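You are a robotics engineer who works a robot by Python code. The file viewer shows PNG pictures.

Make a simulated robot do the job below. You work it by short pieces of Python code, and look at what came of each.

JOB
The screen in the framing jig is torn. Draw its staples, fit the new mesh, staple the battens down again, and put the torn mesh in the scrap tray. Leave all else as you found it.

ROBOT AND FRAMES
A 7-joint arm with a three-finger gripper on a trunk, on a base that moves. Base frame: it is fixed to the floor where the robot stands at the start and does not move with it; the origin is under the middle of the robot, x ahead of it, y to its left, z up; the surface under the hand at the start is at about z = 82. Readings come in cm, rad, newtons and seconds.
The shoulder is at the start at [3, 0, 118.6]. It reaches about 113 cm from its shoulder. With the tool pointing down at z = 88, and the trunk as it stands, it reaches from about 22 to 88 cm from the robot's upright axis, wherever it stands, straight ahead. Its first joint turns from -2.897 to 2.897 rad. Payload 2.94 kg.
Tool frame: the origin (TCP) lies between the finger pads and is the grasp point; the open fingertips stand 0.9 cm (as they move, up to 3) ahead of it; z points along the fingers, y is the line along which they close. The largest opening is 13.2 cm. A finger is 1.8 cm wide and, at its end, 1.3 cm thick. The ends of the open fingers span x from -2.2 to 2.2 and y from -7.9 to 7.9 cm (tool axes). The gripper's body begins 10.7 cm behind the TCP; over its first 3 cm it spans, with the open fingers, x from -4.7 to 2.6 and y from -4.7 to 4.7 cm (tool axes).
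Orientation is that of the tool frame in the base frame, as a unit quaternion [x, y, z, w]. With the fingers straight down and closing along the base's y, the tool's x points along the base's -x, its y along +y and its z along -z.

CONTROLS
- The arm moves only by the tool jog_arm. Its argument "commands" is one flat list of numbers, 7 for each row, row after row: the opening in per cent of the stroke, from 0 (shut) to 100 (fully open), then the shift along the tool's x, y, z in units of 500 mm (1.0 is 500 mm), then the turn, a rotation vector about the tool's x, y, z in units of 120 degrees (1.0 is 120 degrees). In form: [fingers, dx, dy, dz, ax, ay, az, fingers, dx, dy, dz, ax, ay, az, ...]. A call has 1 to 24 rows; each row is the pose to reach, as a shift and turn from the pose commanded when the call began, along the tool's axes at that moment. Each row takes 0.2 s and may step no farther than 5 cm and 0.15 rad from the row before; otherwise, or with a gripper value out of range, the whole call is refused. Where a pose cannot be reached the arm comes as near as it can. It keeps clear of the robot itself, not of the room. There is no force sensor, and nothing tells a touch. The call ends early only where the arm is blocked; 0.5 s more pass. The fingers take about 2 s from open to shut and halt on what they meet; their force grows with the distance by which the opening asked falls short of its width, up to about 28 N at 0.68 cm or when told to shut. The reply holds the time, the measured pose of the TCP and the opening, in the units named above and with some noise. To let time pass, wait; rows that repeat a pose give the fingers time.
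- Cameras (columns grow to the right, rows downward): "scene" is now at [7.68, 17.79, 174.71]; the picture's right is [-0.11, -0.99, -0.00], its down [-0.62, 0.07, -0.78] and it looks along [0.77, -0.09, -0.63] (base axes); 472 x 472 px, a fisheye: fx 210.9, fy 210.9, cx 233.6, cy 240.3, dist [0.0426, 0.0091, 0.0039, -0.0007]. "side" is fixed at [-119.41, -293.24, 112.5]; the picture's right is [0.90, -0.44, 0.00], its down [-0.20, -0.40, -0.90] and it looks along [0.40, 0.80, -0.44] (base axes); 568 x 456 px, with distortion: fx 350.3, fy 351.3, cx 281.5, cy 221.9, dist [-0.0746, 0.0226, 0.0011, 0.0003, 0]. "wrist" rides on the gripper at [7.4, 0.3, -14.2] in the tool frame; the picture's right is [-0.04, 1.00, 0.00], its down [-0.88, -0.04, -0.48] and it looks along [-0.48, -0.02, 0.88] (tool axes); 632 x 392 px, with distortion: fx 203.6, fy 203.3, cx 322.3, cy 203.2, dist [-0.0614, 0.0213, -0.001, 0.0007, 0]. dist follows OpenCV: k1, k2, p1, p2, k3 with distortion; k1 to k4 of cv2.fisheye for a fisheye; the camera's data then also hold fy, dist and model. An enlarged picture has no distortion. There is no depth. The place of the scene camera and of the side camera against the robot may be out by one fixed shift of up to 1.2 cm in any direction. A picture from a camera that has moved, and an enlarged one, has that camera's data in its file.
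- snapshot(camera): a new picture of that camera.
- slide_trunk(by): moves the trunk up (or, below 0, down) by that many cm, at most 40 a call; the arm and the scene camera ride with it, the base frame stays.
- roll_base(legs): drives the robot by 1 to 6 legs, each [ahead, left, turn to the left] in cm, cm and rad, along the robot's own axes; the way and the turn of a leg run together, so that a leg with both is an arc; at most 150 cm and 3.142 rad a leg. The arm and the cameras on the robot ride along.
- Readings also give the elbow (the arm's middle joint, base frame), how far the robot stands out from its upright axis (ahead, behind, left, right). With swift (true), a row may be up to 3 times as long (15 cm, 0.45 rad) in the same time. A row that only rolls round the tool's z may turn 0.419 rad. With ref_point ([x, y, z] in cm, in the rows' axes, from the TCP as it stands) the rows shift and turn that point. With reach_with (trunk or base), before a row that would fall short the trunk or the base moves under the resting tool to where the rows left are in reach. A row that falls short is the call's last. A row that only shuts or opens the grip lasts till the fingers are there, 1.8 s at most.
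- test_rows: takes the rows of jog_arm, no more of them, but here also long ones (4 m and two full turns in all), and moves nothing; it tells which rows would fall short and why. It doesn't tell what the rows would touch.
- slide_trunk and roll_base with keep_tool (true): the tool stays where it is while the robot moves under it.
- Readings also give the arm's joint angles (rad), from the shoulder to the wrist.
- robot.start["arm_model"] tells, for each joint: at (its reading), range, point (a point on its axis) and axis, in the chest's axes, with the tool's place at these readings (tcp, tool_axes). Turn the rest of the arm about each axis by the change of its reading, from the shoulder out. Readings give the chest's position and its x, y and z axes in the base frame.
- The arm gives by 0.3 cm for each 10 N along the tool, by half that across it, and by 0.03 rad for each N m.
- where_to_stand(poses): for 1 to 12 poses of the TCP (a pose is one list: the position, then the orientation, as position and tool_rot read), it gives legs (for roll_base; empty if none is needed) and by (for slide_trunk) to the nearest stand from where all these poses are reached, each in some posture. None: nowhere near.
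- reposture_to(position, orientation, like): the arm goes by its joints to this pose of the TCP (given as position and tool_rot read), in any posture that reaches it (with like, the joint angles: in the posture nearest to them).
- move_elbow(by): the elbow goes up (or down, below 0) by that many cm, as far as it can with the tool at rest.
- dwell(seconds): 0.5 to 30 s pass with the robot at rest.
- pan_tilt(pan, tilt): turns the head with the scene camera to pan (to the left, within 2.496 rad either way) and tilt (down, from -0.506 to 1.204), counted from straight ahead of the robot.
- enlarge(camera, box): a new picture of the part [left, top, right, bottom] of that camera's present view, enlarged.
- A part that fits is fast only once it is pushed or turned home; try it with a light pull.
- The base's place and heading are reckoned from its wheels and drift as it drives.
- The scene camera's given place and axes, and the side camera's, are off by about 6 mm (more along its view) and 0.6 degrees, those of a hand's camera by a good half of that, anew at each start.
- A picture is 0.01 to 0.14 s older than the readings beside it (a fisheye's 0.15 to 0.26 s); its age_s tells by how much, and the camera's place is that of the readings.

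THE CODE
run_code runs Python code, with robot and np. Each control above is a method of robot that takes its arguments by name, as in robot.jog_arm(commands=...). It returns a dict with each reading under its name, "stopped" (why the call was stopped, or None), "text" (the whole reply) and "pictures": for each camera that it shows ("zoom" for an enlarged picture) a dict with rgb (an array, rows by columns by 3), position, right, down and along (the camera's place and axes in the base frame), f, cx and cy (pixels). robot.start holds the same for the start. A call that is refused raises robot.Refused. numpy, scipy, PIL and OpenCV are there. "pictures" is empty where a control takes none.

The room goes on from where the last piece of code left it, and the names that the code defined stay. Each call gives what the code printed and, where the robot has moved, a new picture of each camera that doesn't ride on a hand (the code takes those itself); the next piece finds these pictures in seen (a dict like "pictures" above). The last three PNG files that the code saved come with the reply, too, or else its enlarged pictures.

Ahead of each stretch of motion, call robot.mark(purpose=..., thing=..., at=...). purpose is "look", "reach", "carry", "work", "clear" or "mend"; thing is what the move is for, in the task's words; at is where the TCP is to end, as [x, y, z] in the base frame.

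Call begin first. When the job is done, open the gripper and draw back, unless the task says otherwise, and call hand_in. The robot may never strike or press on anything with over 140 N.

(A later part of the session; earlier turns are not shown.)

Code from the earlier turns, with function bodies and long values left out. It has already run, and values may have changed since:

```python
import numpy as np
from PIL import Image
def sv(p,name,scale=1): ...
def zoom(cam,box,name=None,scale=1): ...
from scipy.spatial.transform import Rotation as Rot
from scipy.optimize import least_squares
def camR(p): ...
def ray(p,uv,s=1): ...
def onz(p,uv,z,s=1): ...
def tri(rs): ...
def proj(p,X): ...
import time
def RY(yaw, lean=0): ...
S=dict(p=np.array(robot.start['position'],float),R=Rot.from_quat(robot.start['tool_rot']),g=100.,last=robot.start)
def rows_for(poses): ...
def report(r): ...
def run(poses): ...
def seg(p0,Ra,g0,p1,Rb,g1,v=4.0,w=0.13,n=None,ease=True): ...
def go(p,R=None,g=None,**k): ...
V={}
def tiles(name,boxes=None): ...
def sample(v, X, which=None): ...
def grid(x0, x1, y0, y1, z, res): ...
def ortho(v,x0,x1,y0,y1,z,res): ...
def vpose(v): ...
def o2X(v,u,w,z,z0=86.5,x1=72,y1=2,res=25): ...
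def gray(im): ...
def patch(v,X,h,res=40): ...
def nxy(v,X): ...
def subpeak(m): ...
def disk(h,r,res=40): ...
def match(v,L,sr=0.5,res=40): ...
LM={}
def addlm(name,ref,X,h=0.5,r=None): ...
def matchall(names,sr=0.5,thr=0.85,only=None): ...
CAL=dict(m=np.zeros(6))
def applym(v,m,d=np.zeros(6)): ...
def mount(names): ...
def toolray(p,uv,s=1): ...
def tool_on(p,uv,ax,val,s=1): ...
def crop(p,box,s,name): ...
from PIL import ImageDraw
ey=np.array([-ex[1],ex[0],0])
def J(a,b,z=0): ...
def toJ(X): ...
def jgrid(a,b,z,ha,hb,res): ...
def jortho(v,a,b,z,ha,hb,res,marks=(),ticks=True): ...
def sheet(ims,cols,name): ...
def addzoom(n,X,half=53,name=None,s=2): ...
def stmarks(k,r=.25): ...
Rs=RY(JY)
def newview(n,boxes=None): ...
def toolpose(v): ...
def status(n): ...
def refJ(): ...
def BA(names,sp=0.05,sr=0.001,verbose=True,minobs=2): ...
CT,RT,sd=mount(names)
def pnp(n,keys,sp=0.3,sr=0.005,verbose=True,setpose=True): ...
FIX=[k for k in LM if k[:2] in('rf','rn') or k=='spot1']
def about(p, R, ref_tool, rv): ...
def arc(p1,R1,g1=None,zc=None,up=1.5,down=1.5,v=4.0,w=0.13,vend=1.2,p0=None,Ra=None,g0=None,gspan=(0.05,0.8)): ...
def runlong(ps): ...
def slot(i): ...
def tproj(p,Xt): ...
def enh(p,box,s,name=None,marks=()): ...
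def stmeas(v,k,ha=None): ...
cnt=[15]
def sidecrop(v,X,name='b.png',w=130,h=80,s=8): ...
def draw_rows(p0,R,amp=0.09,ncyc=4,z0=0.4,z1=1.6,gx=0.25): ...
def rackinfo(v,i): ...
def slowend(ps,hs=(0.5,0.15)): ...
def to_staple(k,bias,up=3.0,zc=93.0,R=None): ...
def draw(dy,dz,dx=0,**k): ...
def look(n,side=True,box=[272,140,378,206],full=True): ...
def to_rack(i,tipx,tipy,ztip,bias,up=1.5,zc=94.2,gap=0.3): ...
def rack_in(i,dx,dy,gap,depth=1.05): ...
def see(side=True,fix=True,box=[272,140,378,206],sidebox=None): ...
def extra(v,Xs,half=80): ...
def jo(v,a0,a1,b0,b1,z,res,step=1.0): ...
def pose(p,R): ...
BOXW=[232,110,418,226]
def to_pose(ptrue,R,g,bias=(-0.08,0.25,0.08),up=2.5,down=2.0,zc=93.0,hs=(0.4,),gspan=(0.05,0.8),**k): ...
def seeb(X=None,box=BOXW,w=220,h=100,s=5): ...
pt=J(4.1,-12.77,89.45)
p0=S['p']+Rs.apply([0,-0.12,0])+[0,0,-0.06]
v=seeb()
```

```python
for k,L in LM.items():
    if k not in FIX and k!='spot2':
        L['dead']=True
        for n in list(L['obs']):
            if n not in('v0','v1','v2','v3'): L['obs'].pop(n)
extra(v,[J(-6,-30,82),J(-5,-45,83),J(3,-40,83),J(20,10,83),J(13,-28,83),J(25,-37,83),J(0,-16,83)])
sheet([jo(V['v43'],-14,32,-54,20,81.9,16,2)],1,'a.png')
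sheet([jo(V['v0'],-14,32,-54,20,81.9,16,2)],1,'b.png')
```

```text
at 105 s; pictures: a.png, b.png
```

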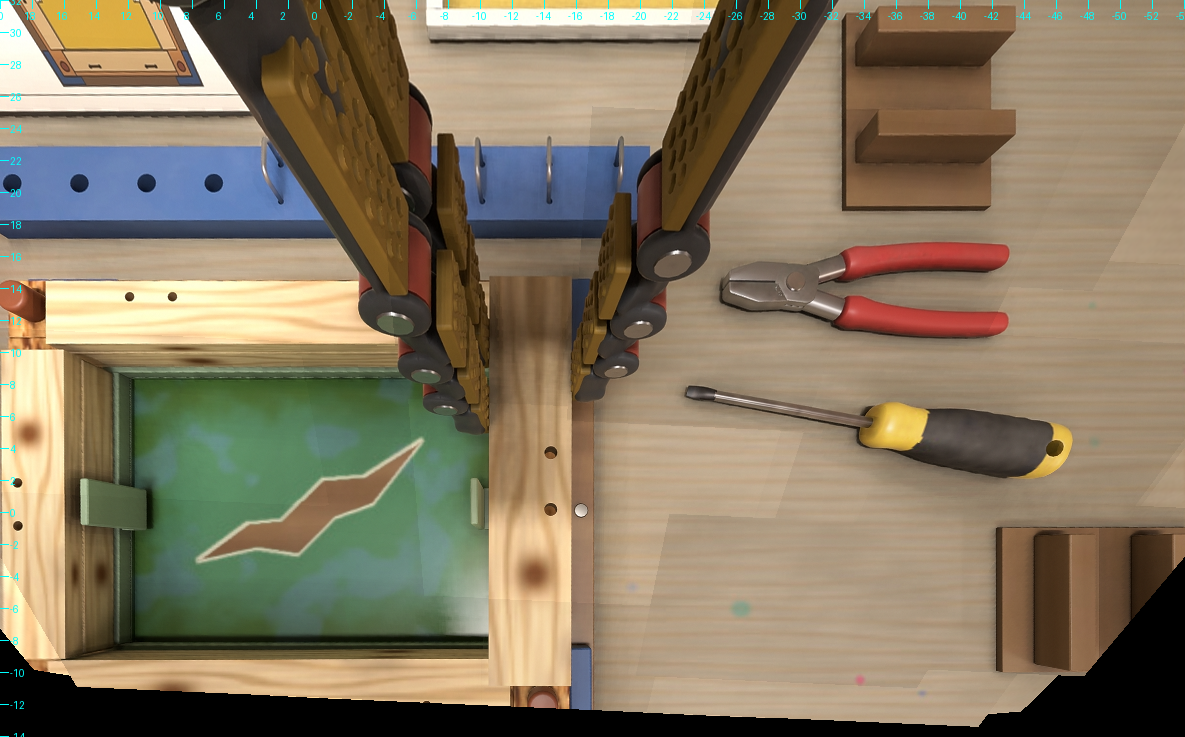

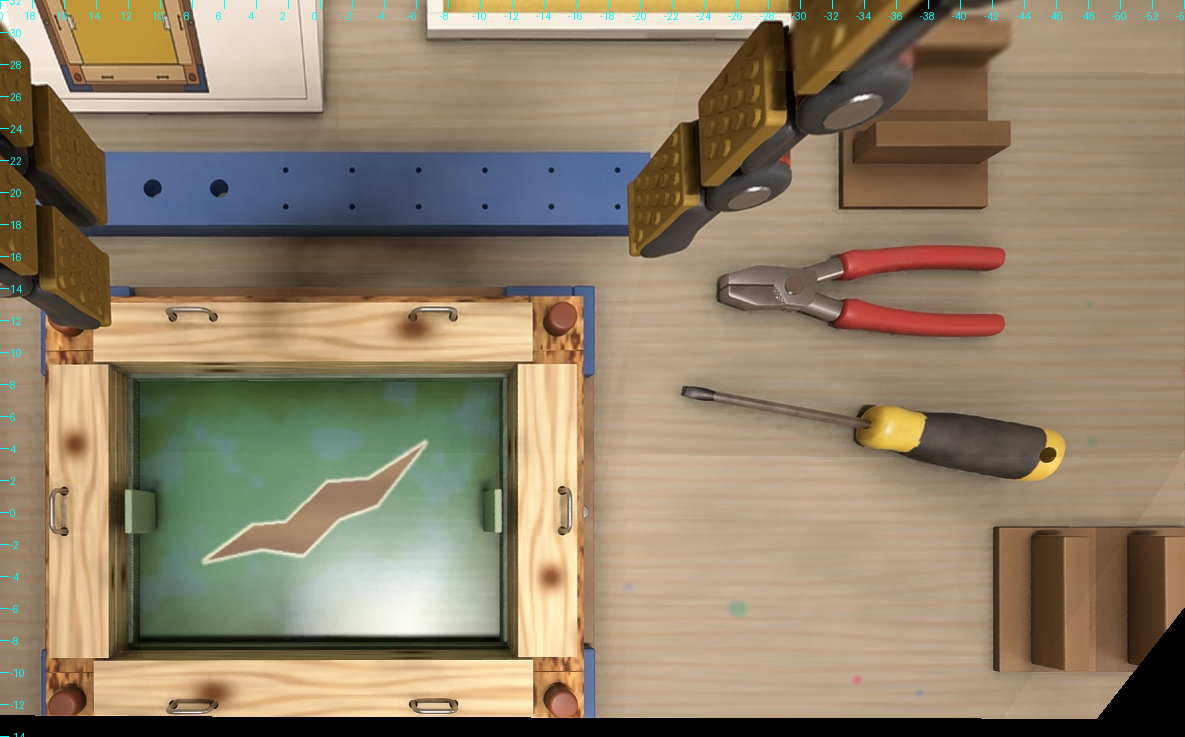

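```python
def fromapp(n,a,b,zapp,z):
    C,_=vpose(V[n]);P=J(a,b,zapp);return C+(P-C)*(z-C[2])/(zapp-C[2])
new=dict(green=(-6.0,-26.1,81.9,.9),pink=(-10.45,-33.6,81.9,.6),blue2=(-11.25,-37.5,81.9,.5),nrp1=(-0.9,-42.3,82.15,.4),nrp2=(-9.9,-42.3,82.15,.4),frp1=(19.1,-32.7,82.15,.4),frp2=(19.1,-41.7,82.15,.4),
 r1a=(24.5,-43.1,84.1,.35),r1b=(22.9,-43.1,84.1,.35),r1c=(24.5,-34.8,84.1,.35),rAa=(-1.5,-46.6,84.1,.35),rAb=(-9.8,-46.6,84.1,.35),rivet=(14.2,-29.7,83.0,.7),sdh=(3.6,-45.5,84.3,.6),bkFR=(14.15,-17.15,83.7,.3))
for k,(a,b,z,h) in new.items(): addlm(k,'v0',fromapp('v0',a,b,81.9,z),h)
addlm('screwR','v2',J(0,-16.05,82.95),0.55)
for i in range(4): addlm(f'pg{i}','v0',slot(0)+ey*4*(i+1),0.85,0.55)
addlm('rkRn','v2',J(17.3,-20.03,83.245),0.3);addlm('rkRf','v2',J(21.7,-20.03,83.245),0.3)
NEW=list(new)+['screwR','rkRn','rkRf']+[f'pg{i}' for i in range(4)]
FIX=[k for k in FIX if k!='spot2']+NEW
names=['v0','v1','v2','v3','v12','v17','v22','v37','v39','v42','v43']
matchall(names,0.5,only=NEW)
for k in NEW: print(k,list(LM[k]['obs']),toJ(LM[k]['X']))
```

```text
green ['v0', 'v37', 'v42', 'v43'] [ -6.  -26.1  81.9]
pink ['v0', 'v37'] [-10.45 -33.6   81.9 ]
blue2 ['v0', 'v37', 'v43'] [-11.25 -37.5   81.9 ]
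nrp1 ['v0', 'v37', 'v42', 'v43'] [ -0.898 -42.041  82.15 ]
nrp2 ['v0', 'v43'] [ -9.838 -42.041  82.15 ]
frp1 ['v0', 'v1', 'v12', 'v39', 'v42', 'v43'] [ 18.969 -32.505  82.15 ]
frp2 ['v0', 'v12', 'v37', 'v39', 'v42', 'v43'] [ 18.969 -41.445  82.15 ]
r1a ['v0', 'v1', 'v12', 'v37', 'v39', 'v42', 'v43'] [ 23.03  -40.772  84.1  ]
r1b ['v0', 'v12', 'v37', 'v39', 'v42', 'v43'] [ 21.524 -40.772  84.1  ]
r1c ['v0', 'v1', 'v39'] [ 23.03  -32.958  84.1  ]
rAa ['v0', 'v43'] [ -1.447 -44.067  84.1  ]
rAb ['v0'] [ -9.261 -44.067  84.1  ]
rivet ['v0', 'v1'] [ 13.767 -28.928  83.   ]
sdh ['v0', 'v37', 'v43'] [  3.332 -42.807  84.3  ]
bkFR ['v0', 'v1', 'v2', 'v3', 'v12', 'v17', 'v37', 'v42'] [ 13.443 -16.489  83.7  ]
screwR ['v2', 'v1', 'v3', 'v37', 'v42', 'v43'] [  0.   -16.05  82.95]
rkRn ['v2', 'v1', 'v3', 'v12', 'v22', 'v39'] [ 17.3   -20.03   83.245]
rkRf ['v2', 'v1', 'v3', 'v12', 'v17', 'v22', 'v37', 'v42', 'v43'] [ 21.7   -20.03   83.245]
pg0 ['v0', 'v1', 'v12', 'v17', 'v37', 'v39', 'v42', 'v43'] [19.504  5.972 83.245]
pg1 ['v0', 'v1', 'v12', 'v17', 'v22', 'v37', 'v39', 'v42', 'v43'] [19.504  9.972 83.245]
pg2 ['v1', 'v12', 'v17', 'v22', 'v37', 'v42', 'v43'] [19.504 13.972 83.245]
pg3 ['v1', 'v2', 'v12', 'v17', 'v37', 'v42', 'v43'] [19.504 17.972 83.245]
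at 105 s; pictures: none, as the robot has not moved
```

```python
old={k:LM[k]['X'].copy() for k in LM};oldm=CAL['m'].copy()
t=time.time();BA(names,sp=0.08,sr=0.0012);matchall(names,0.25,only=NEW,thr=0.88);BA(names,sp=0.08,sr=0.0012);print(time.time()-t)
for k in ['rf0','rn0','rf5','rn5','spot1']+NEW: print(k,len(LM[k]['obs']),toJ(LM[k]['X']),LM[k]['X']-old[k])
print(mount(names),CT)
```

```text
v0 d [-0.072 -0.066 -0.026] [-0.88  -0.809  0.155] nobs 53 rms px 0.14
v1 d [-0.004 -0.088 -0.045] [-1.676  0.766  0.009] nobs 39 rms px 0.16
v2 d [-0.045  0.032 -0.002] [ 0.923  0.22  -0.319] nobs 37 rms px 0.2
v3 d [0.036 0.02  0.069] [ 0.638 -0.716 -1.512] nobs 34 rms px 0.21
v12 d [-0.04   0.024  0.003] [-0.557 -0.05  -0.106] nobs 22 rms px 0.29
v17 d [-0.003 -0.108  0.025] [0.282 0.03  0.284] nobs 15 rms px 0.09
v22 d [ 0.047  0.041 -0.021] [ 0.377 -0.158  0.96 ] nobs 11 rms px 0.17
v37 d [ 0.036 -0.057  0.061] [-0.406  0.459  0.252] nobs 18 rms px 0.14
v39 d [ 0.067  0.071 -0.083] [0.92  0.052 0.813] nobs 8 rms px 0.32
v42 d [ 0.01   0.05  -0.032] [1.319 0.593 0.081] nobs 14 rms px 0.22
v43 d [-0.03   0.081  0.053] [ 0.144 -0.257 -0.531] nobs 17 rms px 0.13
mount [-0.149 -0.029 -0.021] [ 2.156  2.17  -1.385] sd [0.047 0.149 0.264] [0.832 1.207 2.013]
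v0 d [-0.075 -0.063 -0.027] [-0.974 -0.85   0.159] nobs 51 rms px 0.14
v1 d [-0.006 -0.088 -0.047] [-1.665  0.706 -0.032] nobs 37 rms px 0.16
v2 d [-0.044  0.032 -0.006] [ 0.986  0.201 -0.302] nobs 36 rms px 0.1
v3 d [0.036 0.021 0.065] [ 0.68  -0.793 -1.492] nobs 33 rms px 0.12
v12 d [-0.04   0.013 -0.002] [-0.144 -0.138 -0.041] nobs 22 rms px 0.3
v17 d [-0.003 -0.111  0.026] [0.411 0.023 0.276] nobs 15 rms px 0.09
v22 d [ 0.045  0.041 -0.022] [ 0.435 -0.153  0.927] nobs 11 rms px 0.17
v37 d [ 0.042 -0.055  0.067] [-0.432  0.719  0.14 ] nobs 16 rms px 0.14
v39 d [ 0.073  0.078 -0.078] [0.686 0.096 0.872] nobs 7 rms px 0.34
v42 d [ 0.009  0.052 -0.028] [1.25  0.76  0.113] nobs 16 rms px 0.21
v43 d [-0.037  0.081  0.052] [ 0.097 -0.45  -0.534] nobs 17 rms px 0.14
mount [-0.148 -0.032 -0.024] [ 2.068  2.185 -1.434] sd [0.048 0.149 0.264] [0.832 1.21  2.012]
31.34158682823181
rf0 17 [20.487  1.995 83.229] [-0.117  0.027 -0.016]
rn0 17 [18.291  1.99  83.229] [-0.111  0.023 -0.016]
rf5 33 [ 20.539 -18.004  83.232] [-0.07   0.025 -0.013]
rn5 32 [ 18.342 -18.011  83.234] [-0.069  0.021 -0.011]
spot1 8 [ -4.743 -19.345  81.764] [-0.077 -0.04  -0.025]
green 4 [ -6.07  -26.209  81.781] [-0.075 -0.106 -0.119]
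pink 3 [-10.531 -33.81   81.715] [-0.09  -0.207 -0.185]
blue2 3 [-11.313 -37.673  81.779] [-0.069 -0.171 -0.121]
nrp1 4 [ -0.919 -42.454  81.782] [-0.038 -0.412 -0.368]
nrp2 2 [-10.042 -42.891  81.39 ] [-0.238 -0.841 -0.76 ]
frp1 6 [ 19.098 -32.744  81.798] [ 0.119 -0.245 -0.352]
frp2 6 [ 19.079 -41.663  81.948] [ 0.101 -0.222 -0.202]
r1a 7 [ 23.124 -40.948  83.916] [ 0.087 -0.18  -0.184]
r1b 6 [ 21.711 -41.094  83.812] [ 0.175 -0.33  -0.288]
r1c 1 [ 23.107 -33.064  83.933] [ 0.073 -0.109 -0.167]
rAa 2 [ -1.464 -44.473  83.779] [-0.033 -0.406 -0.321]
rAb 1 [ -9.261 -44.067  84.1  ] [0. 0. 0.]
rivet 1 [ 13.672 -28.858  83.096] [-0.092  0.074  0.096]
sdh 4 [  3.249 -42.203  84.854] [-0.058  0.607  0.554]
bkFR 6 [ 13.316 -16.43   83.832] [-0.125  0.063  0.132]
screwR 5 [ -0.033 -16.072  83.036] [-0.034 -0.021  0.086]
rkRn 6 [ 17.255 -20.052  83.126] [-0.046 -0.02  -0.119]
rkRf 9 [ 21.635 -19.999  83.23 ] [-0.064  0.034 -0.015]
pg0 7 [19.377  5.998 83.235] [-0.126  0.031 -0.01 ]
pg1 9 [19.364 10.005 83.234] [-0.139  0.039 -0.011]
pg2 7 [19.343 14.003 83.246] [-0.159  0.037  0.001]
pg3 7 [19.33  18.003 83.25 ] [-0.172  0.037  0.005]
(array([  7.369,   0.311, -14.307]), array([[-0.042, -0.88 , -0.473],
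       [ 0.999, -0.037, -0.019],
       [-0.001, -0.473,  0.881]]), array([0.066, 0.089, 0.074])) [  7.319   0.173 -14.337]
at 105 s; pictures: none, as the robot has not moved
```

```python
ks=[f'rf{i}' for i in range(6)]+[f'rn{i}' for i in range(6)]+['tear0','tear5','Rni','Lfi','FRi','NLi']
A=np.array([toJ(old[k]) for k in ks]);B=np.array([LM[k]['X'] for k in ks])
s=least_squares(lambda x:((x[:2]+A[:,:2]@np.array([[np.cos(x[2]),np.sin(x[2])],[-np.sin(x[2]),np.cos(x[2])]]))-B[:,:2]).ravel(),[48.5,-17.2,-0.04])
print(s.x,np.degrees(s.x[2]),np.abs(s.fun).max(),(B[:,2]-A[:,2]))
JC=np.r_[s.x[:2],0];JY=np.degrees(s.x[2]);ex=np.array([np.cos(s.x[2]),np.sin(s.x[2]),0]);ey=np.array([-ex[1],ex[0],0])
Rl=RY(90+JY);Rs=RY(JY)
CTo,RTo=CT,RT;CT,RT,_=mount(names)
conv=lambda P:CT+RT@RTo.T@(np.array(P)-CTo)
print('GT',conv([0.22,-0.02,3.0]),'tip',conv([1.26,-0.035,5.3]),'centre',conv([-0.07,-0.02,3.0]))
for n in names: status(n)
for k in ('nrp2','rAb','r1c','rivet','rkRn'): LM[k]['dead']=True
FIX=[k for k in FIX if not LM[k].get('dead')]
base0=S['last']['robot x, y, heading'];print(base0)
r=robot.roll_base(legs=[[5,-25,0]]);print(r['text']);S['last']=r
```

```text
[ 48.405 -17.183  -0.038] -2.1525879846449056 0.006987486841957491 [-0.016 -0.017 -0.013 -0.014 -0.013 -0.013 -0.016 -0.016 -0.012 -0.014 -0.014 -0.011  0.008  0.    -0.013  0.005  0.002  0.009]
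GT [0.295 0.127 3.041] tip [1.338 0.108 5.34 ] centre [0.005 0.127 3.042]
v0 true [ 55.044 -20.774 105.133] true-cmd [-0.036  0.066 -0.007] [1.5 1.  0.6] meas-true [ 0.036 -0.066  0.007] [-1.5  1.  -0.6] w 13.2
v1 true [ 57.31  -22.502 101.057] true-cmd [ 0.01  -0.002  0.057] [3.  1.7 0.8] meas-true [-0.01  -0.058 -0.107] [-1.2 -1.   0.1] w 7.91
v2 true [ 59.327 -23.927  96.136] true-cmd [-0.073  0.123  0.136] [ 3.7  4.9 -1.7] meas-true [-0.087 -0.023 -0.026] [-3.5  0.8  0.5] w 2.66
v3 true [ 58.852 -23.914  90.672] true-cmd [-0.012  0.391  0.172] [ 6.8  2.1 -0.9] meas-true [-0.212 -0.026 -0.042] [1.7 0.5 1.3] w 1.48
v12 true [ 67.636 -27.988  89.273] true-cmd [-0.252  0.201  0.158] [ 1.8 -1.   1.9] meas-true [ 0.124 -0.012 -0.003] [ 0.2 -1.   0.1] w 0.24
v17 true [ 68.554 -15.989  88.938] true-cmd [0.089 0.258 0.043] [ 3.  -3.5 -1.4] meas-true [-0.064 -0.031 -0.028] [-1.   1.4 -0.6] w 0.25
v22 true [49.047 -3.674 90.132] true-cmd [-0.309  0.198  0.142] [1.4 3.3 0.6] meas-true [-0.087 -0.116  0.018] [ 0.6  0.6 -0.6] w 1.22
v37 true [ 48.326 -30.557  89.92 ] true-cmd [ 0.012  0.205 -0.03 ] [3.7 3.3 3.5] meas-true [ 0.064  0.057 -0.01 ] [-1.6 -1.3 -1.6] w 1.18
v39 true [ 67.453 -36.046  88.871] true-cmd [-0.122  0.177  0.126] [ 2.8 -1.6 -2. ] meas-true [-0.003  0.016  0.209] [ 1.2 -0.5  2. ] w 0.25
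v42 true [ 51.972 -30.021  89.582] true-cmd [-0.211  0.313  0.212] [ 2.1  2.5 -0.6] meas-true [-0.062 -0.099  0.018] [ 1.9 -2.5  0.6] w 4.67
v43 true [ 52.037 -30.276  95.036] true-cmd [-0.141  0.178  0.126] [ 3.5  1.6 -0.9] meas-true [ 0.093 -0.014 -0.036] [ 0.6  0.3 -1.2] w 3.2
[-0.03, 0.1, 0.005]
clock: 107.5
position: [57.4, -56.0, 95.05]
tool_rot: [0.019, 1.0, 0.0, -0.002]
gripper_width: 3.2
joint angles: [0.555, 0.435, 0.347, 1.684, 0.0, 0.674, -0.515]
elbow: [31.99, -40.58, 151.83]
trunk travel left (down, up): [-25.0, 29.0]
robot x, y, heading: [5.05, -26.0, 0.003]
stands out: [58.8, 27.8, 27.0, 36.6]
chest position: [5.79, -25.89, 118.41]
chest axes: [[1.0, 0.0016, -0.0045], [-0.0016, 1.0, 0.0016], [0.0045, -0.0016, 1.0]]
head pan, tilt: [-0.112, 0.675]
at 108 s; pictures: scene, side
```

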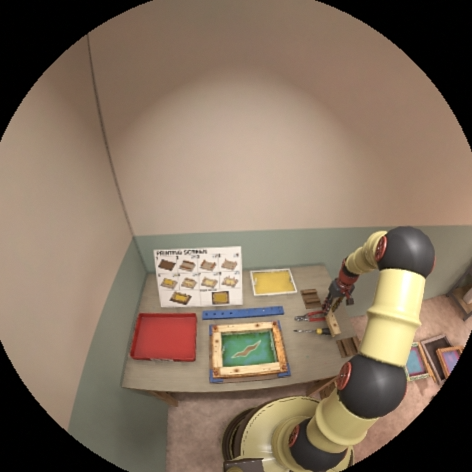

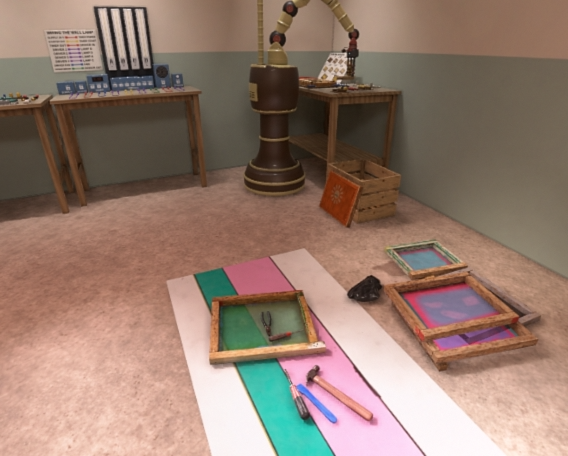

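```python
TC=dict(R=Rot.identity(),t=np.zeros(3))
def corr(p):
    p=dict(p);p['position']=TC['R'].apply(p['position'])+TC['t']
    for k in('right','down','along'): p[k]=TC['R'].apply(p[k])
    return p
def newview(n,boxes=None):
    v=tiles(n,boxes);v['raw']=v['full'];v['full']=corr(v['full']);v['pos']=TC['R'].apply(v['pos'])+TC['t'];v['quat']=(TC['R']*Rot.from_quat(v['quat'])).as_quat()
    v['d']=np.zeros(6);v['C'],v['Rc']=applym(v,CAL['m']);return v
def report(r):
    p=TC['R'].apply(r['position'])+TC['t'];R=TC['R']*Rot.from_quat(r['tool_rot'])
    print('t',r['clock'],'pos',p,'err',p-S['p'],'roterr',np.round((R*S['R'].inv()).as_rotvec()*1000,1),'w',r['gripper_width'],'stopped',r['stopped'])
n='v%d'%cnt[0];cnt[0]+=1;v=newview(n);v['name']=n
extra(v,[J(0,-16,83),J(13,-16,83),J(20,-20,83),J(22,-37,83),J(-1,-45,83),J(0,-28,83)],60)
matchall([n],1.2,only=FIX);pnp(n,FIX,1.0,0.01);matchall([n],0.3,only=FIX);d=pnp(n,FIX,1.0,0.01)
print([k for k in FIX if n in LM[k]['obs']])
sv(v['full'],'a.png',2);jo(v,-4,32,-56,-10,81.8,25,2).save('b.png')
```

```text
v44 pnp d [-0.474  0.411  0.729] [-12.359 -13.463   5.209] n 4 rms 0.67
v44 pnp d [-0.299  0.109  0.589] [-1.239 -6.744  5.31 ] n 3 rms 0.56
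['sdh', 'bkFR', 'rkRf']
at 108 s; pictures: a.png, b.png
```

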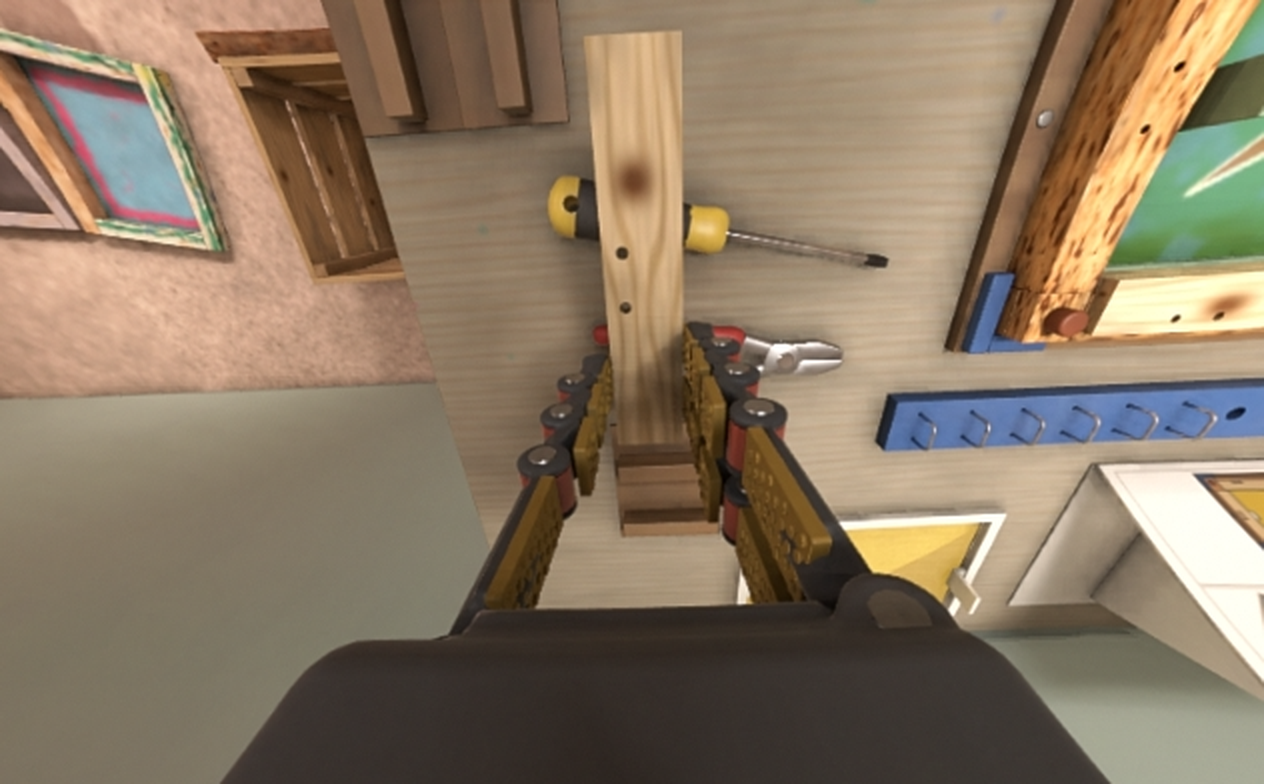

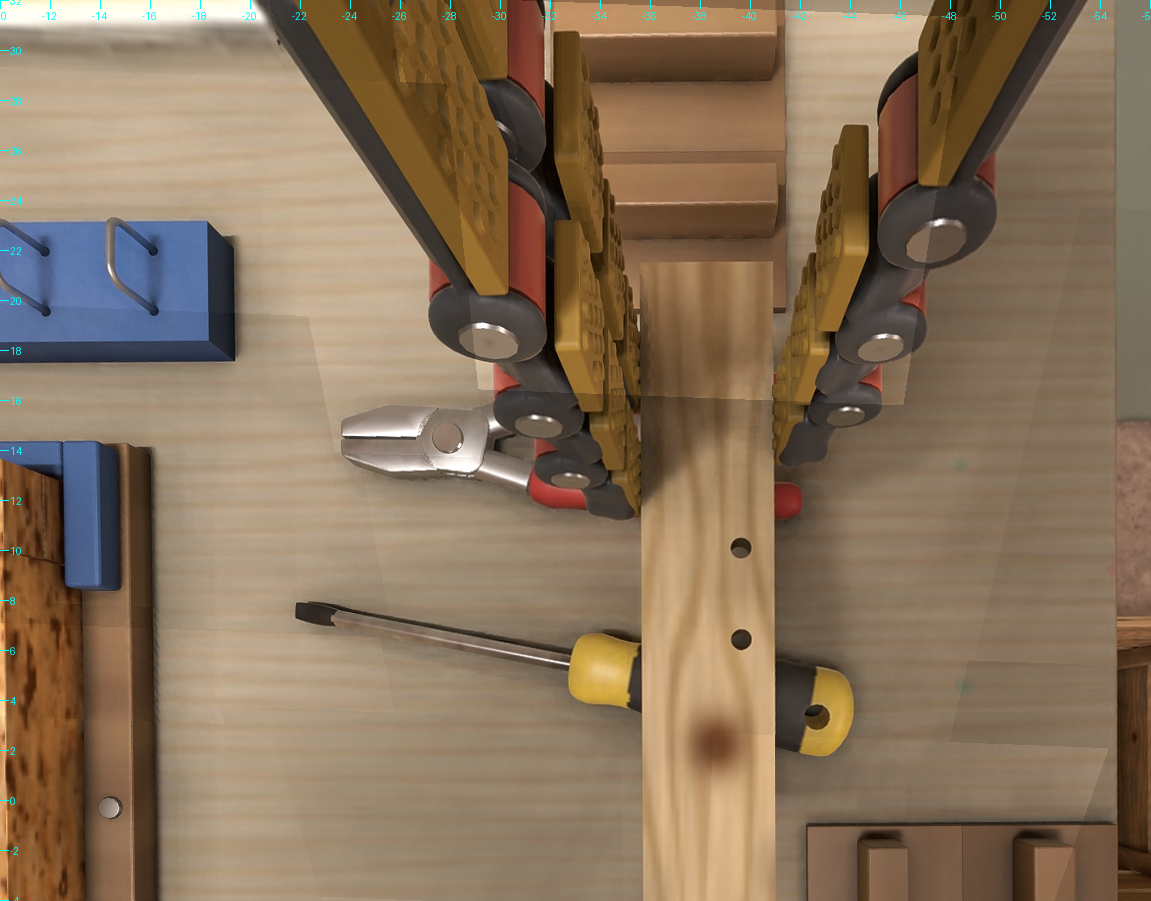

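```python
for k in FIX: LM[k]['obs'].pop(n,None)
v['d']=np.zeros(6);v['C'],v['Rc']=applym(v,CAL['m'])
def crops(v,pts,h=1.2,res=100,cols=5,name='a.png'):
    ims=[]
    for k,X in pts.items():
        a,b,z=toJ(X);im=jortho(v,a,b,z,h,h,res);d=ImageDraw.Draw(im);c=h*res
        for t in np.arange(-1,1.01,0.5): 
            d.line([c+t*res,c-4,c+t*res,c+4],fill=(0,255,255));d.line([c-4,c+t*res,c+4,c+t*res],fill=(0,255,255))
        d.text((3,3),k,fill=(255,0,0));ims.append(im)
    sheet(ims,cols,name)
PT={k:LM[k]['X'] for k in('rn5','rf5','rn3','rn1','pg0','screwR','bkFR','spot1')}
PT['rkRn']=J(17.305,-20.03,83.23);PT['nrp1']=J(-0.87,-42.25,82.0)
crops(v,PT,name='a.png');crops(V['v43'],PT,name='b.png')
```

```text
at 108 s; pictures: a.png, b.png
```

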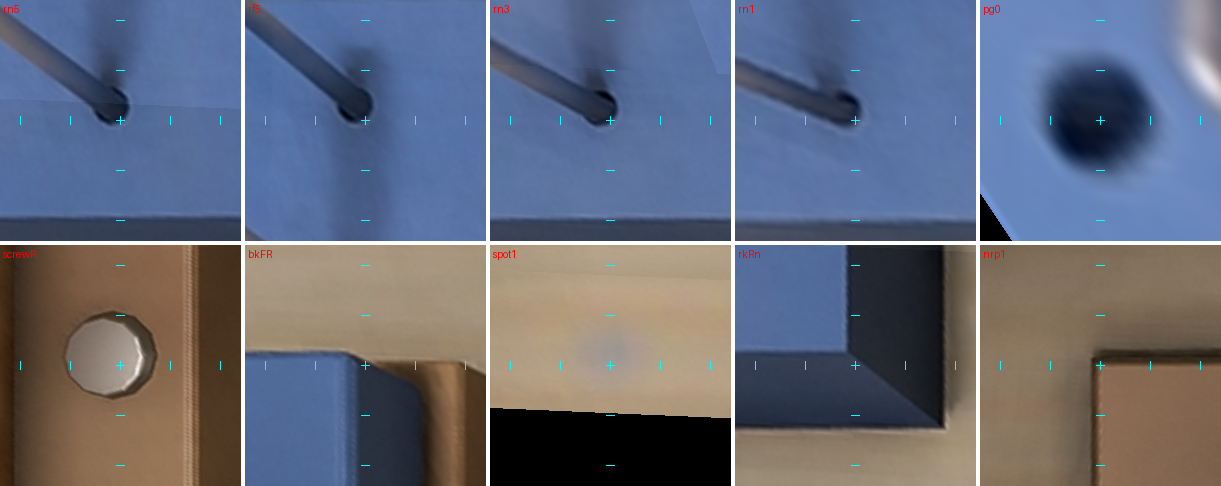

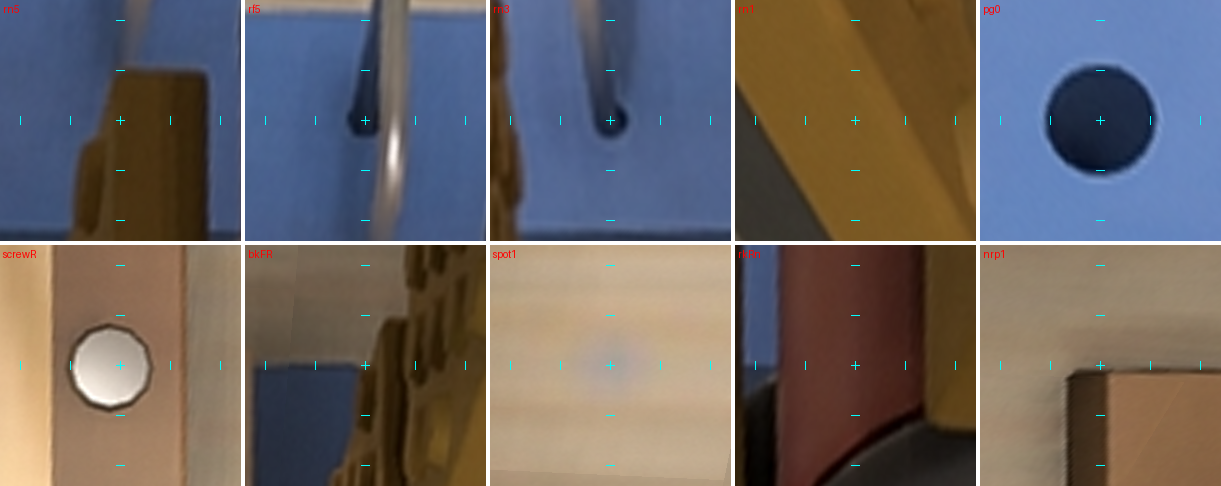

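```python
TC['t']=np.array([-0.1,-0.06,0.0])
v['full']=corr(v['raw']);v['pos']=v['pos']+TC['t'];v['d']=np.array([-0.03,-0.02,0,0,0,0]);v['C'],v['Rc']=applym(v,CAL['m'])
pt,Rt=toolpose(v);print(pt,(Rt*Rs.inv()).as_rotvec()*1000,(Rot.from_quat(v['quat'])*Rs.inv()).as_rotvec()*1000,(S['R']*Rs.inv()).as_rotvec()*1000)
S['p']=pt-np.array([-0.12,0.2,0.12])
dyaw=0.5*((Rt*Rs.inv()).as_rotvec()[2]+(Rot.from_quat(v['quat'])*Rs.inv()).as_rotvec()[2])+0.001
S['R']=Rot.from_rotvec([0,0,dyaw])*Rs
v['cmd']=S['p'].copy();v['cmdR']=S['R'];v['pt'],v['Rt']=pt,Rt
extra(v,[J(-3,-48,83)],60)
sheet([jo(V[m],-11,5,-56,-40,83.9,35) for m in('v0','v43','v44')],3,'a.png')
def tortho(v,x0,x1,y0,y1,z,res,marks=()):
    # top view in tool axes on the plane tool z; up = -x (ahead at yaw 0), left = +y
    pt,Rt=toolpose(v);xs=x0+np.arange(int((x1-x0)*res)+1)/res;ys=y1-np.arange(int((y1-y0)*res)+1)/res
    G=np.zeros((len(xs),len(ys),3));G[...,0]=xs[:,None];G[...,1]=ys[None];G[...,2]=z
    im=Image.fromarray(sample(v,pt+G@Rt.as_matrix().T)[0].astype(np.uint8));d=ImageDraw.Draw(im)
    for x in np.arange(np.ceil(x0),x1+1e-6): d.line([0,(x-x0)*res,8,(x-x0)*res],fill=(0,255,255));d.text((10,(x-x0)*res-5),'%g'%x,fill=(0,255,255))
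    for y in np.arange(np.ceil(y0),y1+1e-6): d.line([(y1-y)*res,0,(y1-y)*res,8],fill=(0,255,255));d.text(((y1-y)*res-6,10),'%g'%y,fill=(0,255,255))
    return im
tortho(v,-5,13,-3,3,2.65,50).save('b.png')
```

```text
[ 57.185 -55.997  95.102] [-0.23   0.992 -1.583] [ 0.075  3.999 -0.426] [ 0.     0.    -2.398]
at 108 s; pictures: a.png, b.png
```

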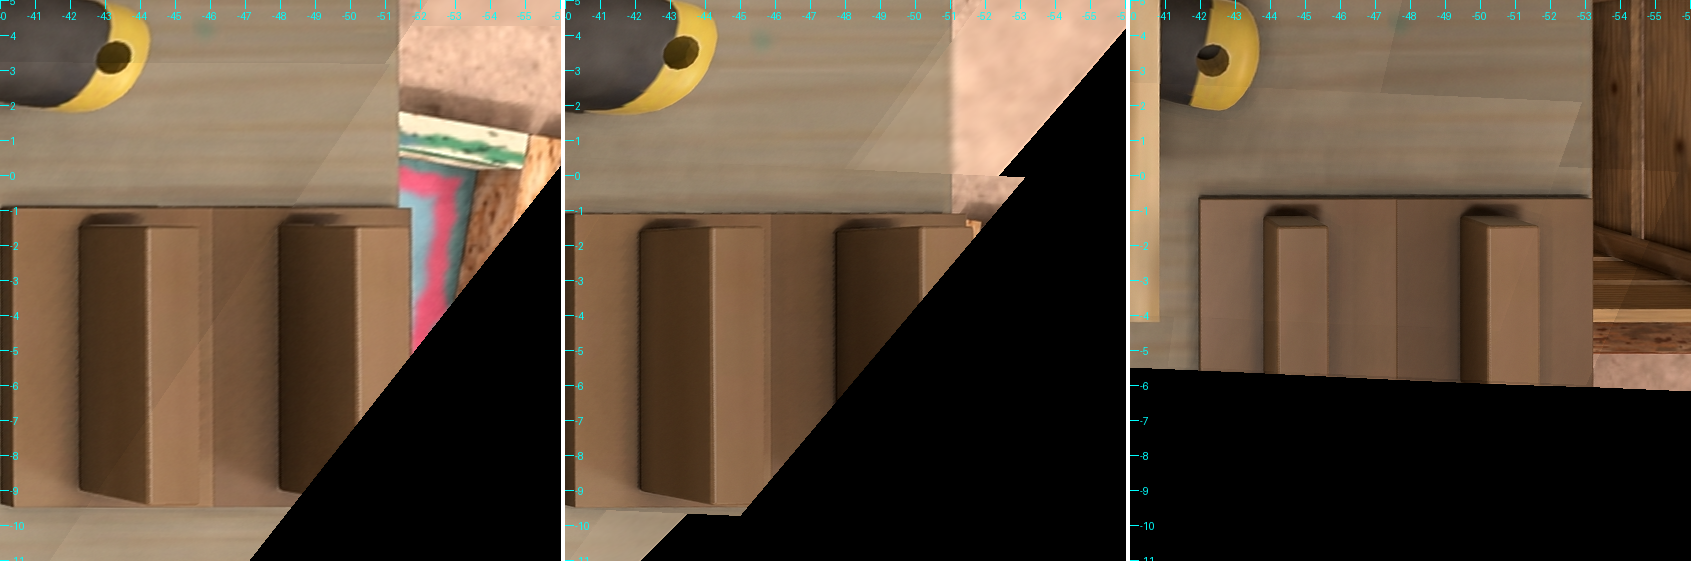

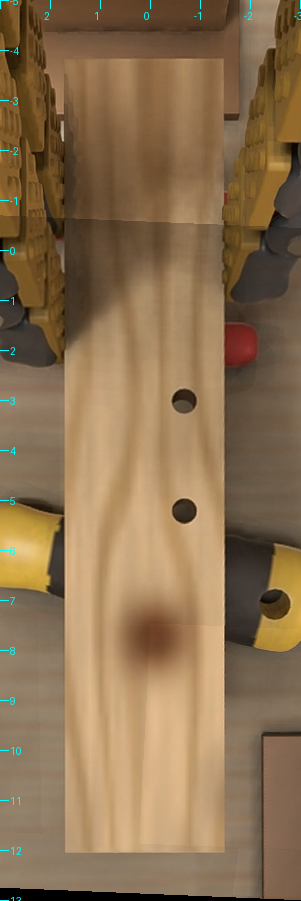

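```python
pt=J(-3.1,-44.66,87.36)
robot.mark(purpose='carry',thing='right batten to the near rest',at=[float(x) for x in pt])
r=to_pose(pt,Rs,0,bias=(-0.12,0.2,0.12),up=0.0,zc=S['p'][2],down=3.8,hs=(0.7,0.2))
def look(n,side=True,box=[272,140,378,206],full=True):
    v=newview(n,None if full else [[40,0,240,124],[216,0,416,124],[216,110,416,234]])
    v['t'].insert(0,zoom('wrist',box,'a.png',2))
    if side:
        sp=robot.start['pictures']['side'];u,w=proj(sp,S['p']-[0,0,2])[0]+[1,-5]
        v['side']=zoom('side',[int(u-40),int(w-28),int(u+40),int(w+23)])
    return v
v=seeb(w=260,h=110,s=4);print(toJ(v['pt']));jo(v,-16,4,-54,-40,83.9,40).save('c.png')
```

```text
9
t 109.5 pos [ 43.63 -61.67  87.55] err [-0.12   0.225  0.31 ] roterr [ 4.  -0.1 -2.4] w 3.2 stopped None
v45 pnp d [ 0.09   0.058 -0.056] [ 0.077 -0.182 -0.895] n 6 rms 0.53
v45 true [ 43.589 -61.57   87.544] true-cmd [-0.161  0.326  0.304] [4.2 0.9 0.5] meas-true [ 0.041 -0.1    0.006] [-0.2 -0.9 -2.9] w 3.2
[0.794, 0.407, 0.475, 1.817, 0.003, 0.443, -0.759] [0.0029, -0.0017, 1.0]
[ -3.146 -44.536  87.544]
at 110 s; pictures: scene, side, a.png, b.png, c.png
```

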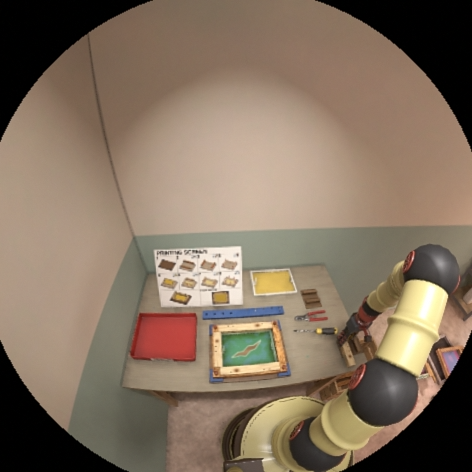

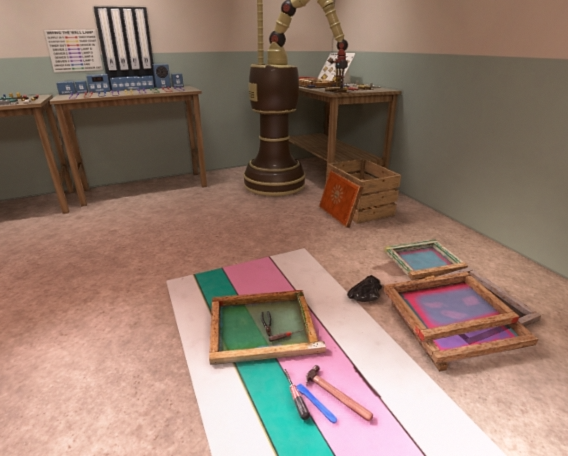

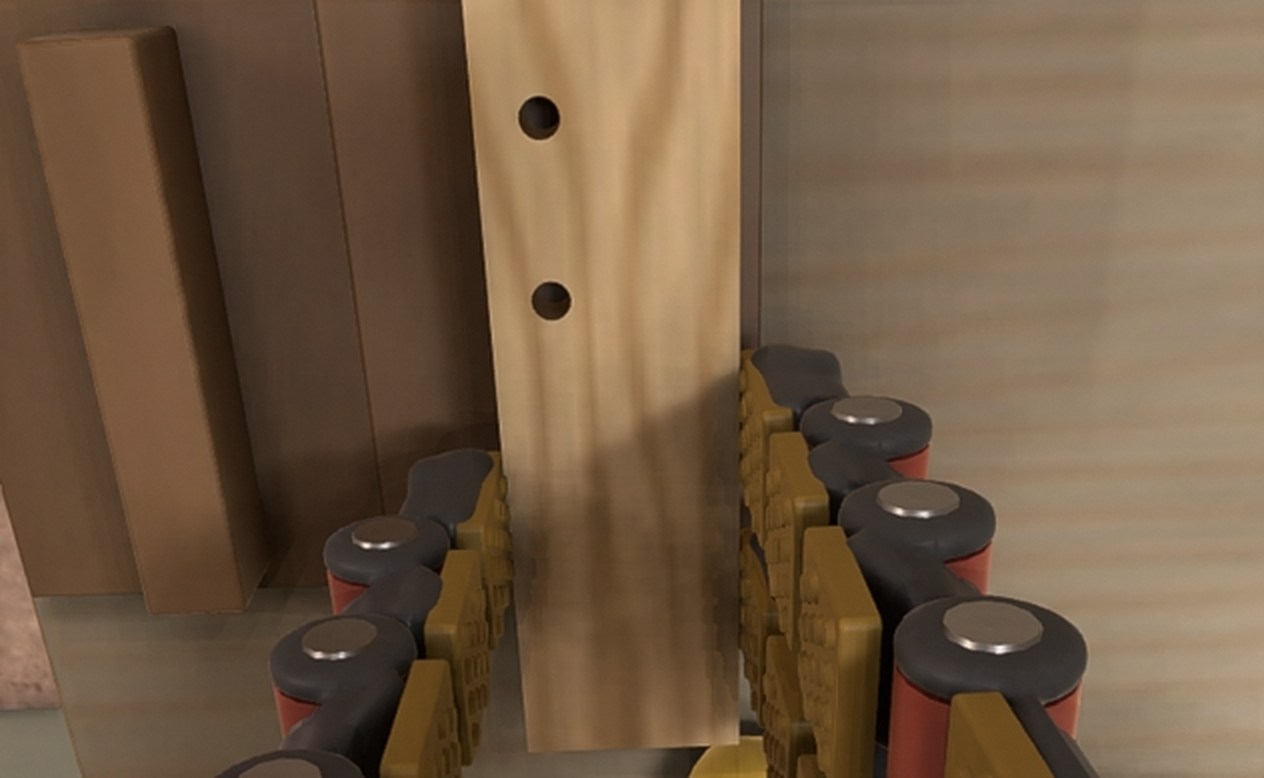

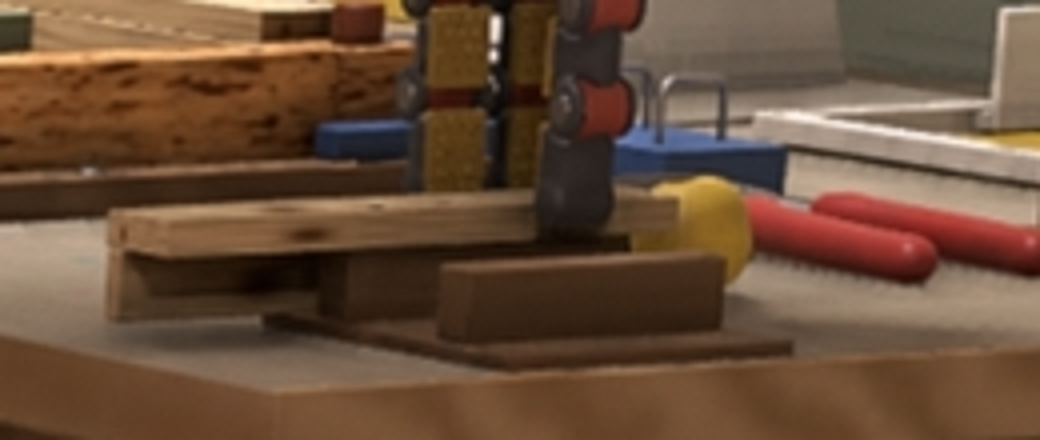

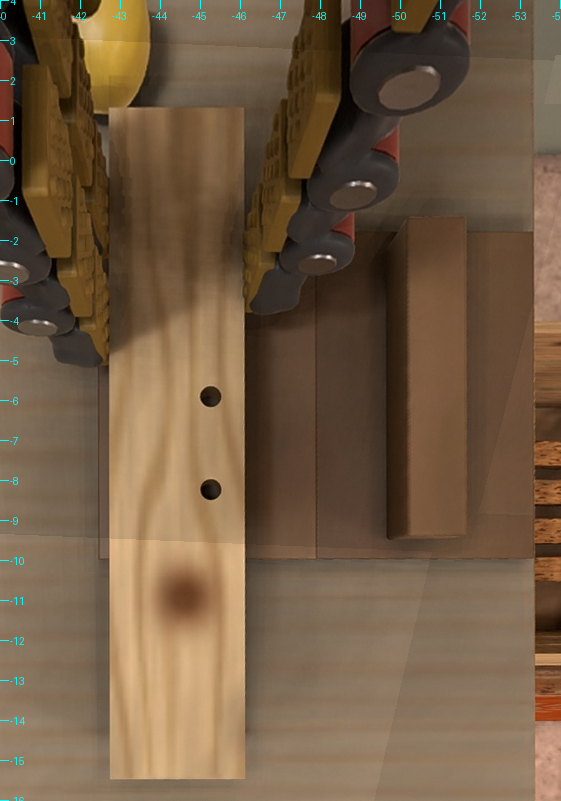

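```python
PUT={'R':dict(p=v['pt'].copy(),cmd=S['p'].copy())}
def release_and_go(ptrue,R,g,gopen=36,bias=(-0.12,0.2,0.12),up=2.0,down=2.0,zc=94.0,hs=(0.4,),lift=0.1,thing='',v=4.7,**k):
    p0=S['p']+[0,0,lift]
    robot.mark(purpose='clear',thing='batten',at=[float(x) for x in p0+[0,0,up]])
    first=[(p0,S['R'],S['g']),(p0,S['R'],gopen)] if lift else [(p0,S['R'],gopen)]
    run(first)
    robot.mark(purpose='reach',thing=thing,at=[float(x) for x in ptrue])
    return to_pose(ptrue,R,g,bias=bias,up=up,down=down,zc=zc,hs=hs,v=v,**k)
r=release_and_go(J(4.0,12.58,89.55),Rs,36,thing='left batten',lift=0)
v=seeb(w=260,h=110,s=4);print(toJ(v['pt']));jo(v,-10,14,6,20,86.86,40).save('c.png')
```

```text
t 110.4 pos [ 43.77 -61.69  87.33] err [0.02  0.205 0.09 ] roterr [ 2.1  4.  -0.4] w 4.72 stopped None
17
t 114.8 pos [52.96 -4.84 89.4 ] err [-0.035  0.123 -0.03 ] roterr [ 0.   2.  -0.4] w 4.72 stopped None
v46 pnp d [-0.065  0.045 -0.014] [ 0.437  0.361 -0.05 ] n 4 rms 0.07
v46 true [52.963 -4.822 89.348] true-cmd [-0.032  0.141 -0.082] [0.8 2.3 0.6] meas-true [-0.003 -0.018  0.052] [-0.7 -0.3 -1. ] w 4.72
[-0.433, 0.335, 0.506, 1.836, 0.003, 0.464, 0.469] [0.0042, 0.0026, 1.0]
[ 4.09  12.524 89.348]
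at 115 s; pictures: scene, side, a.png, b.png, c.png
```

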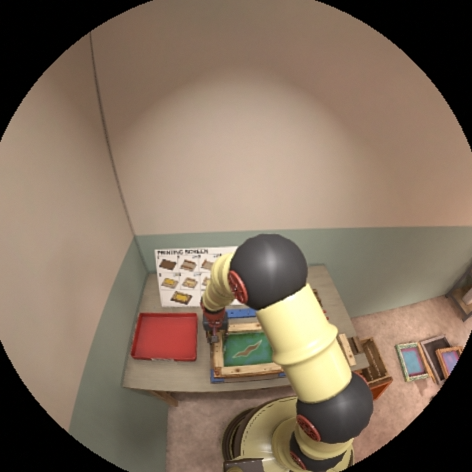

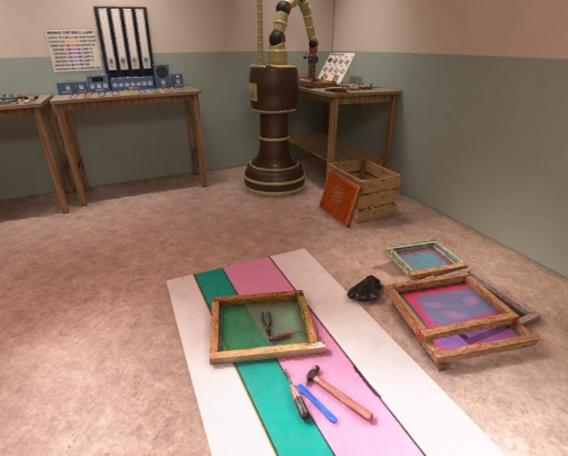

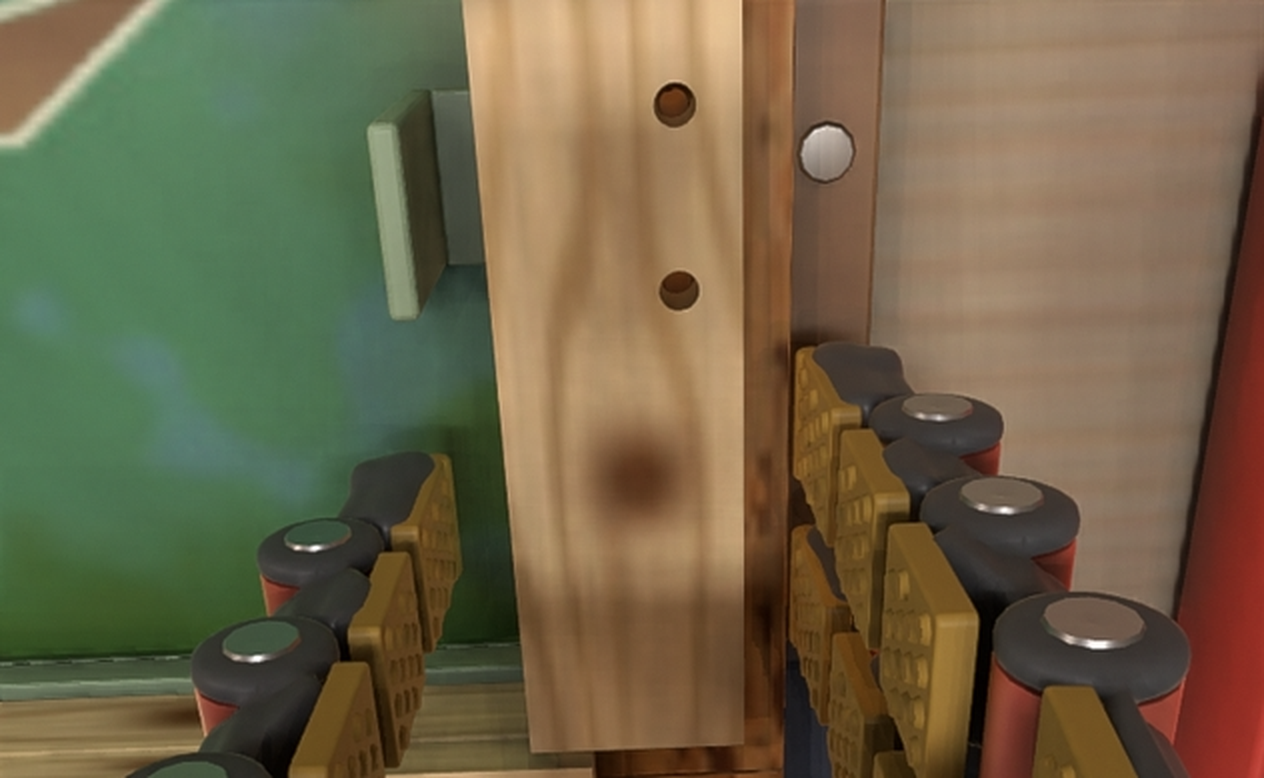

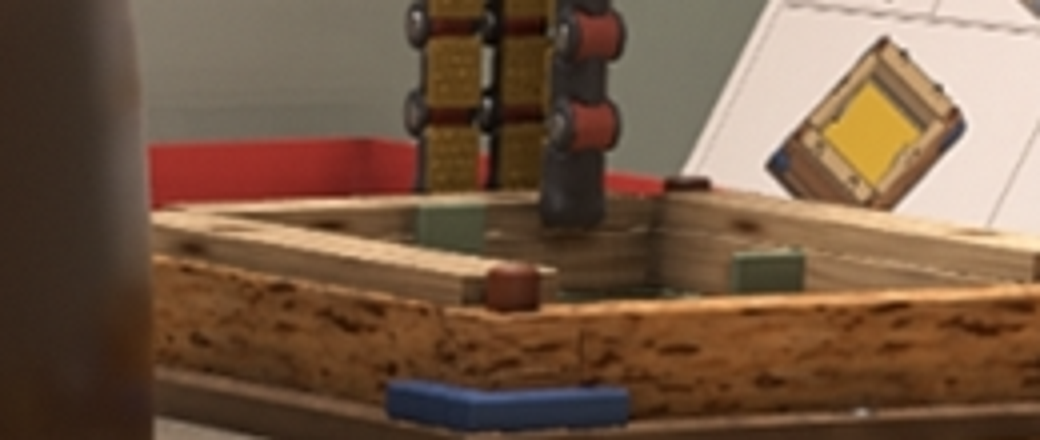

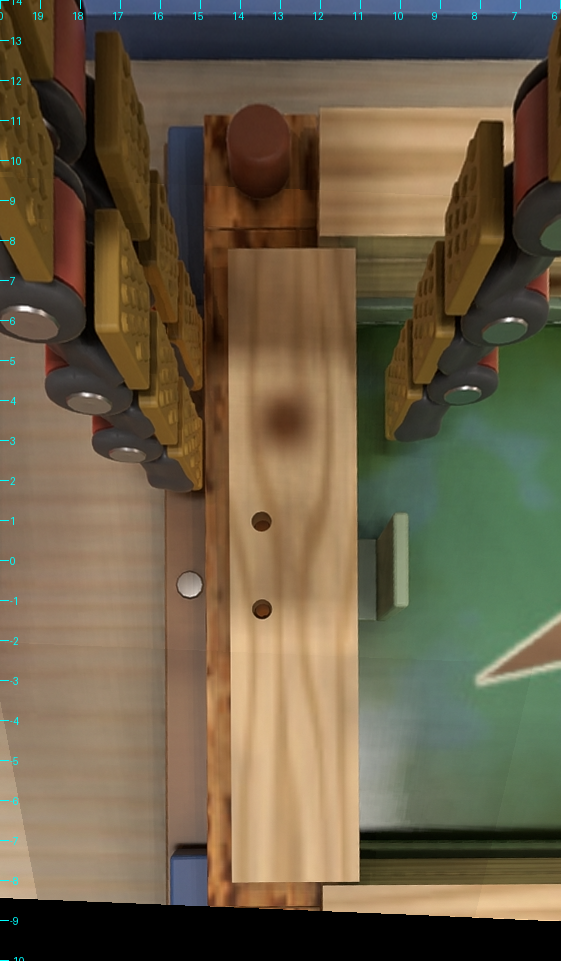

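```python
def grip_carry(dy,dz,ptrue,R,thing,up=3.3,zc=95.0,down=3.0,bias=(-0.12,0.2,0.12),hs=(0.7,0.2),g0=34):
    R0_=S['R'];p0=S['p']+R0_.apply([0,dy,0])+[0,0,dz]
    robot.mark(purpose='carry',thing=thing,at=[float(x) for x in ptrue])
    r=run([(p0,R0_,g0),(p0,R0_,0),(p0,R0_,0)])
    vg=see(box=BOXW,side=False)
    assert 3.0<r['gripper_width']<3.4
    r=to_pose(ptrue,R,0,bias=bias,up=up,zc=zc,down=down,hs=hs,v=4.5,vend=0.9)
    return vg
vg=grip_carry(0.0,0.13,J(28.91,-35.09,87.62),Rl,'left batten to the far rest')
v=seeb(w=260,h=110,s=4);print(toJ(v['pt']));jo(v,17,35,-50,-24,83.95,40).save('c.png')
```

```text
t 116.1 pos [52.95 -4.77 89.4 ] err [-0.045  0.193 -0.16 ] roterr [-1.9  6.  -0.4] w 3.21 stopped None
v47 true [52.989 -4.813 89.59 ] true-cmd [-0.006  0.15   0.03 ] [-3.6  4.3  0. ] meas-true [-0.039  0.043 -0.19 ] [ 1.7  1.7 -0.5] w 3.21
[-0.435, 0.335, 0.504, 1.833, 0.0, 0.473, 0.475] [0.0042, 0.0026, 1.0]
21
t 120.7 pos [ 76.11 -53.57  87.46] err [ 0.013 -0.035 -0.04 ] roterr [-2.9 -2.8 -2. ] w 3.21 stopped None
v48 true [ 76.384 -53.425  87.626] true-cmd [0.287 0.11  0.126] [-3.2 -0.5 -0.6] meas-true [-0.274 -0.145 -0.166] [ 0.3 -2.3 -1.4] w 3.21
[0.391, 0.852, 0.29, 1.145, -0.003, 0.846, -1.918] [0.0057, -0.0012, 1.0]
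[ 29.32  -35.165  87.626]
at 121 s; pictures: scene, side, a.png, b.png, c.png
```

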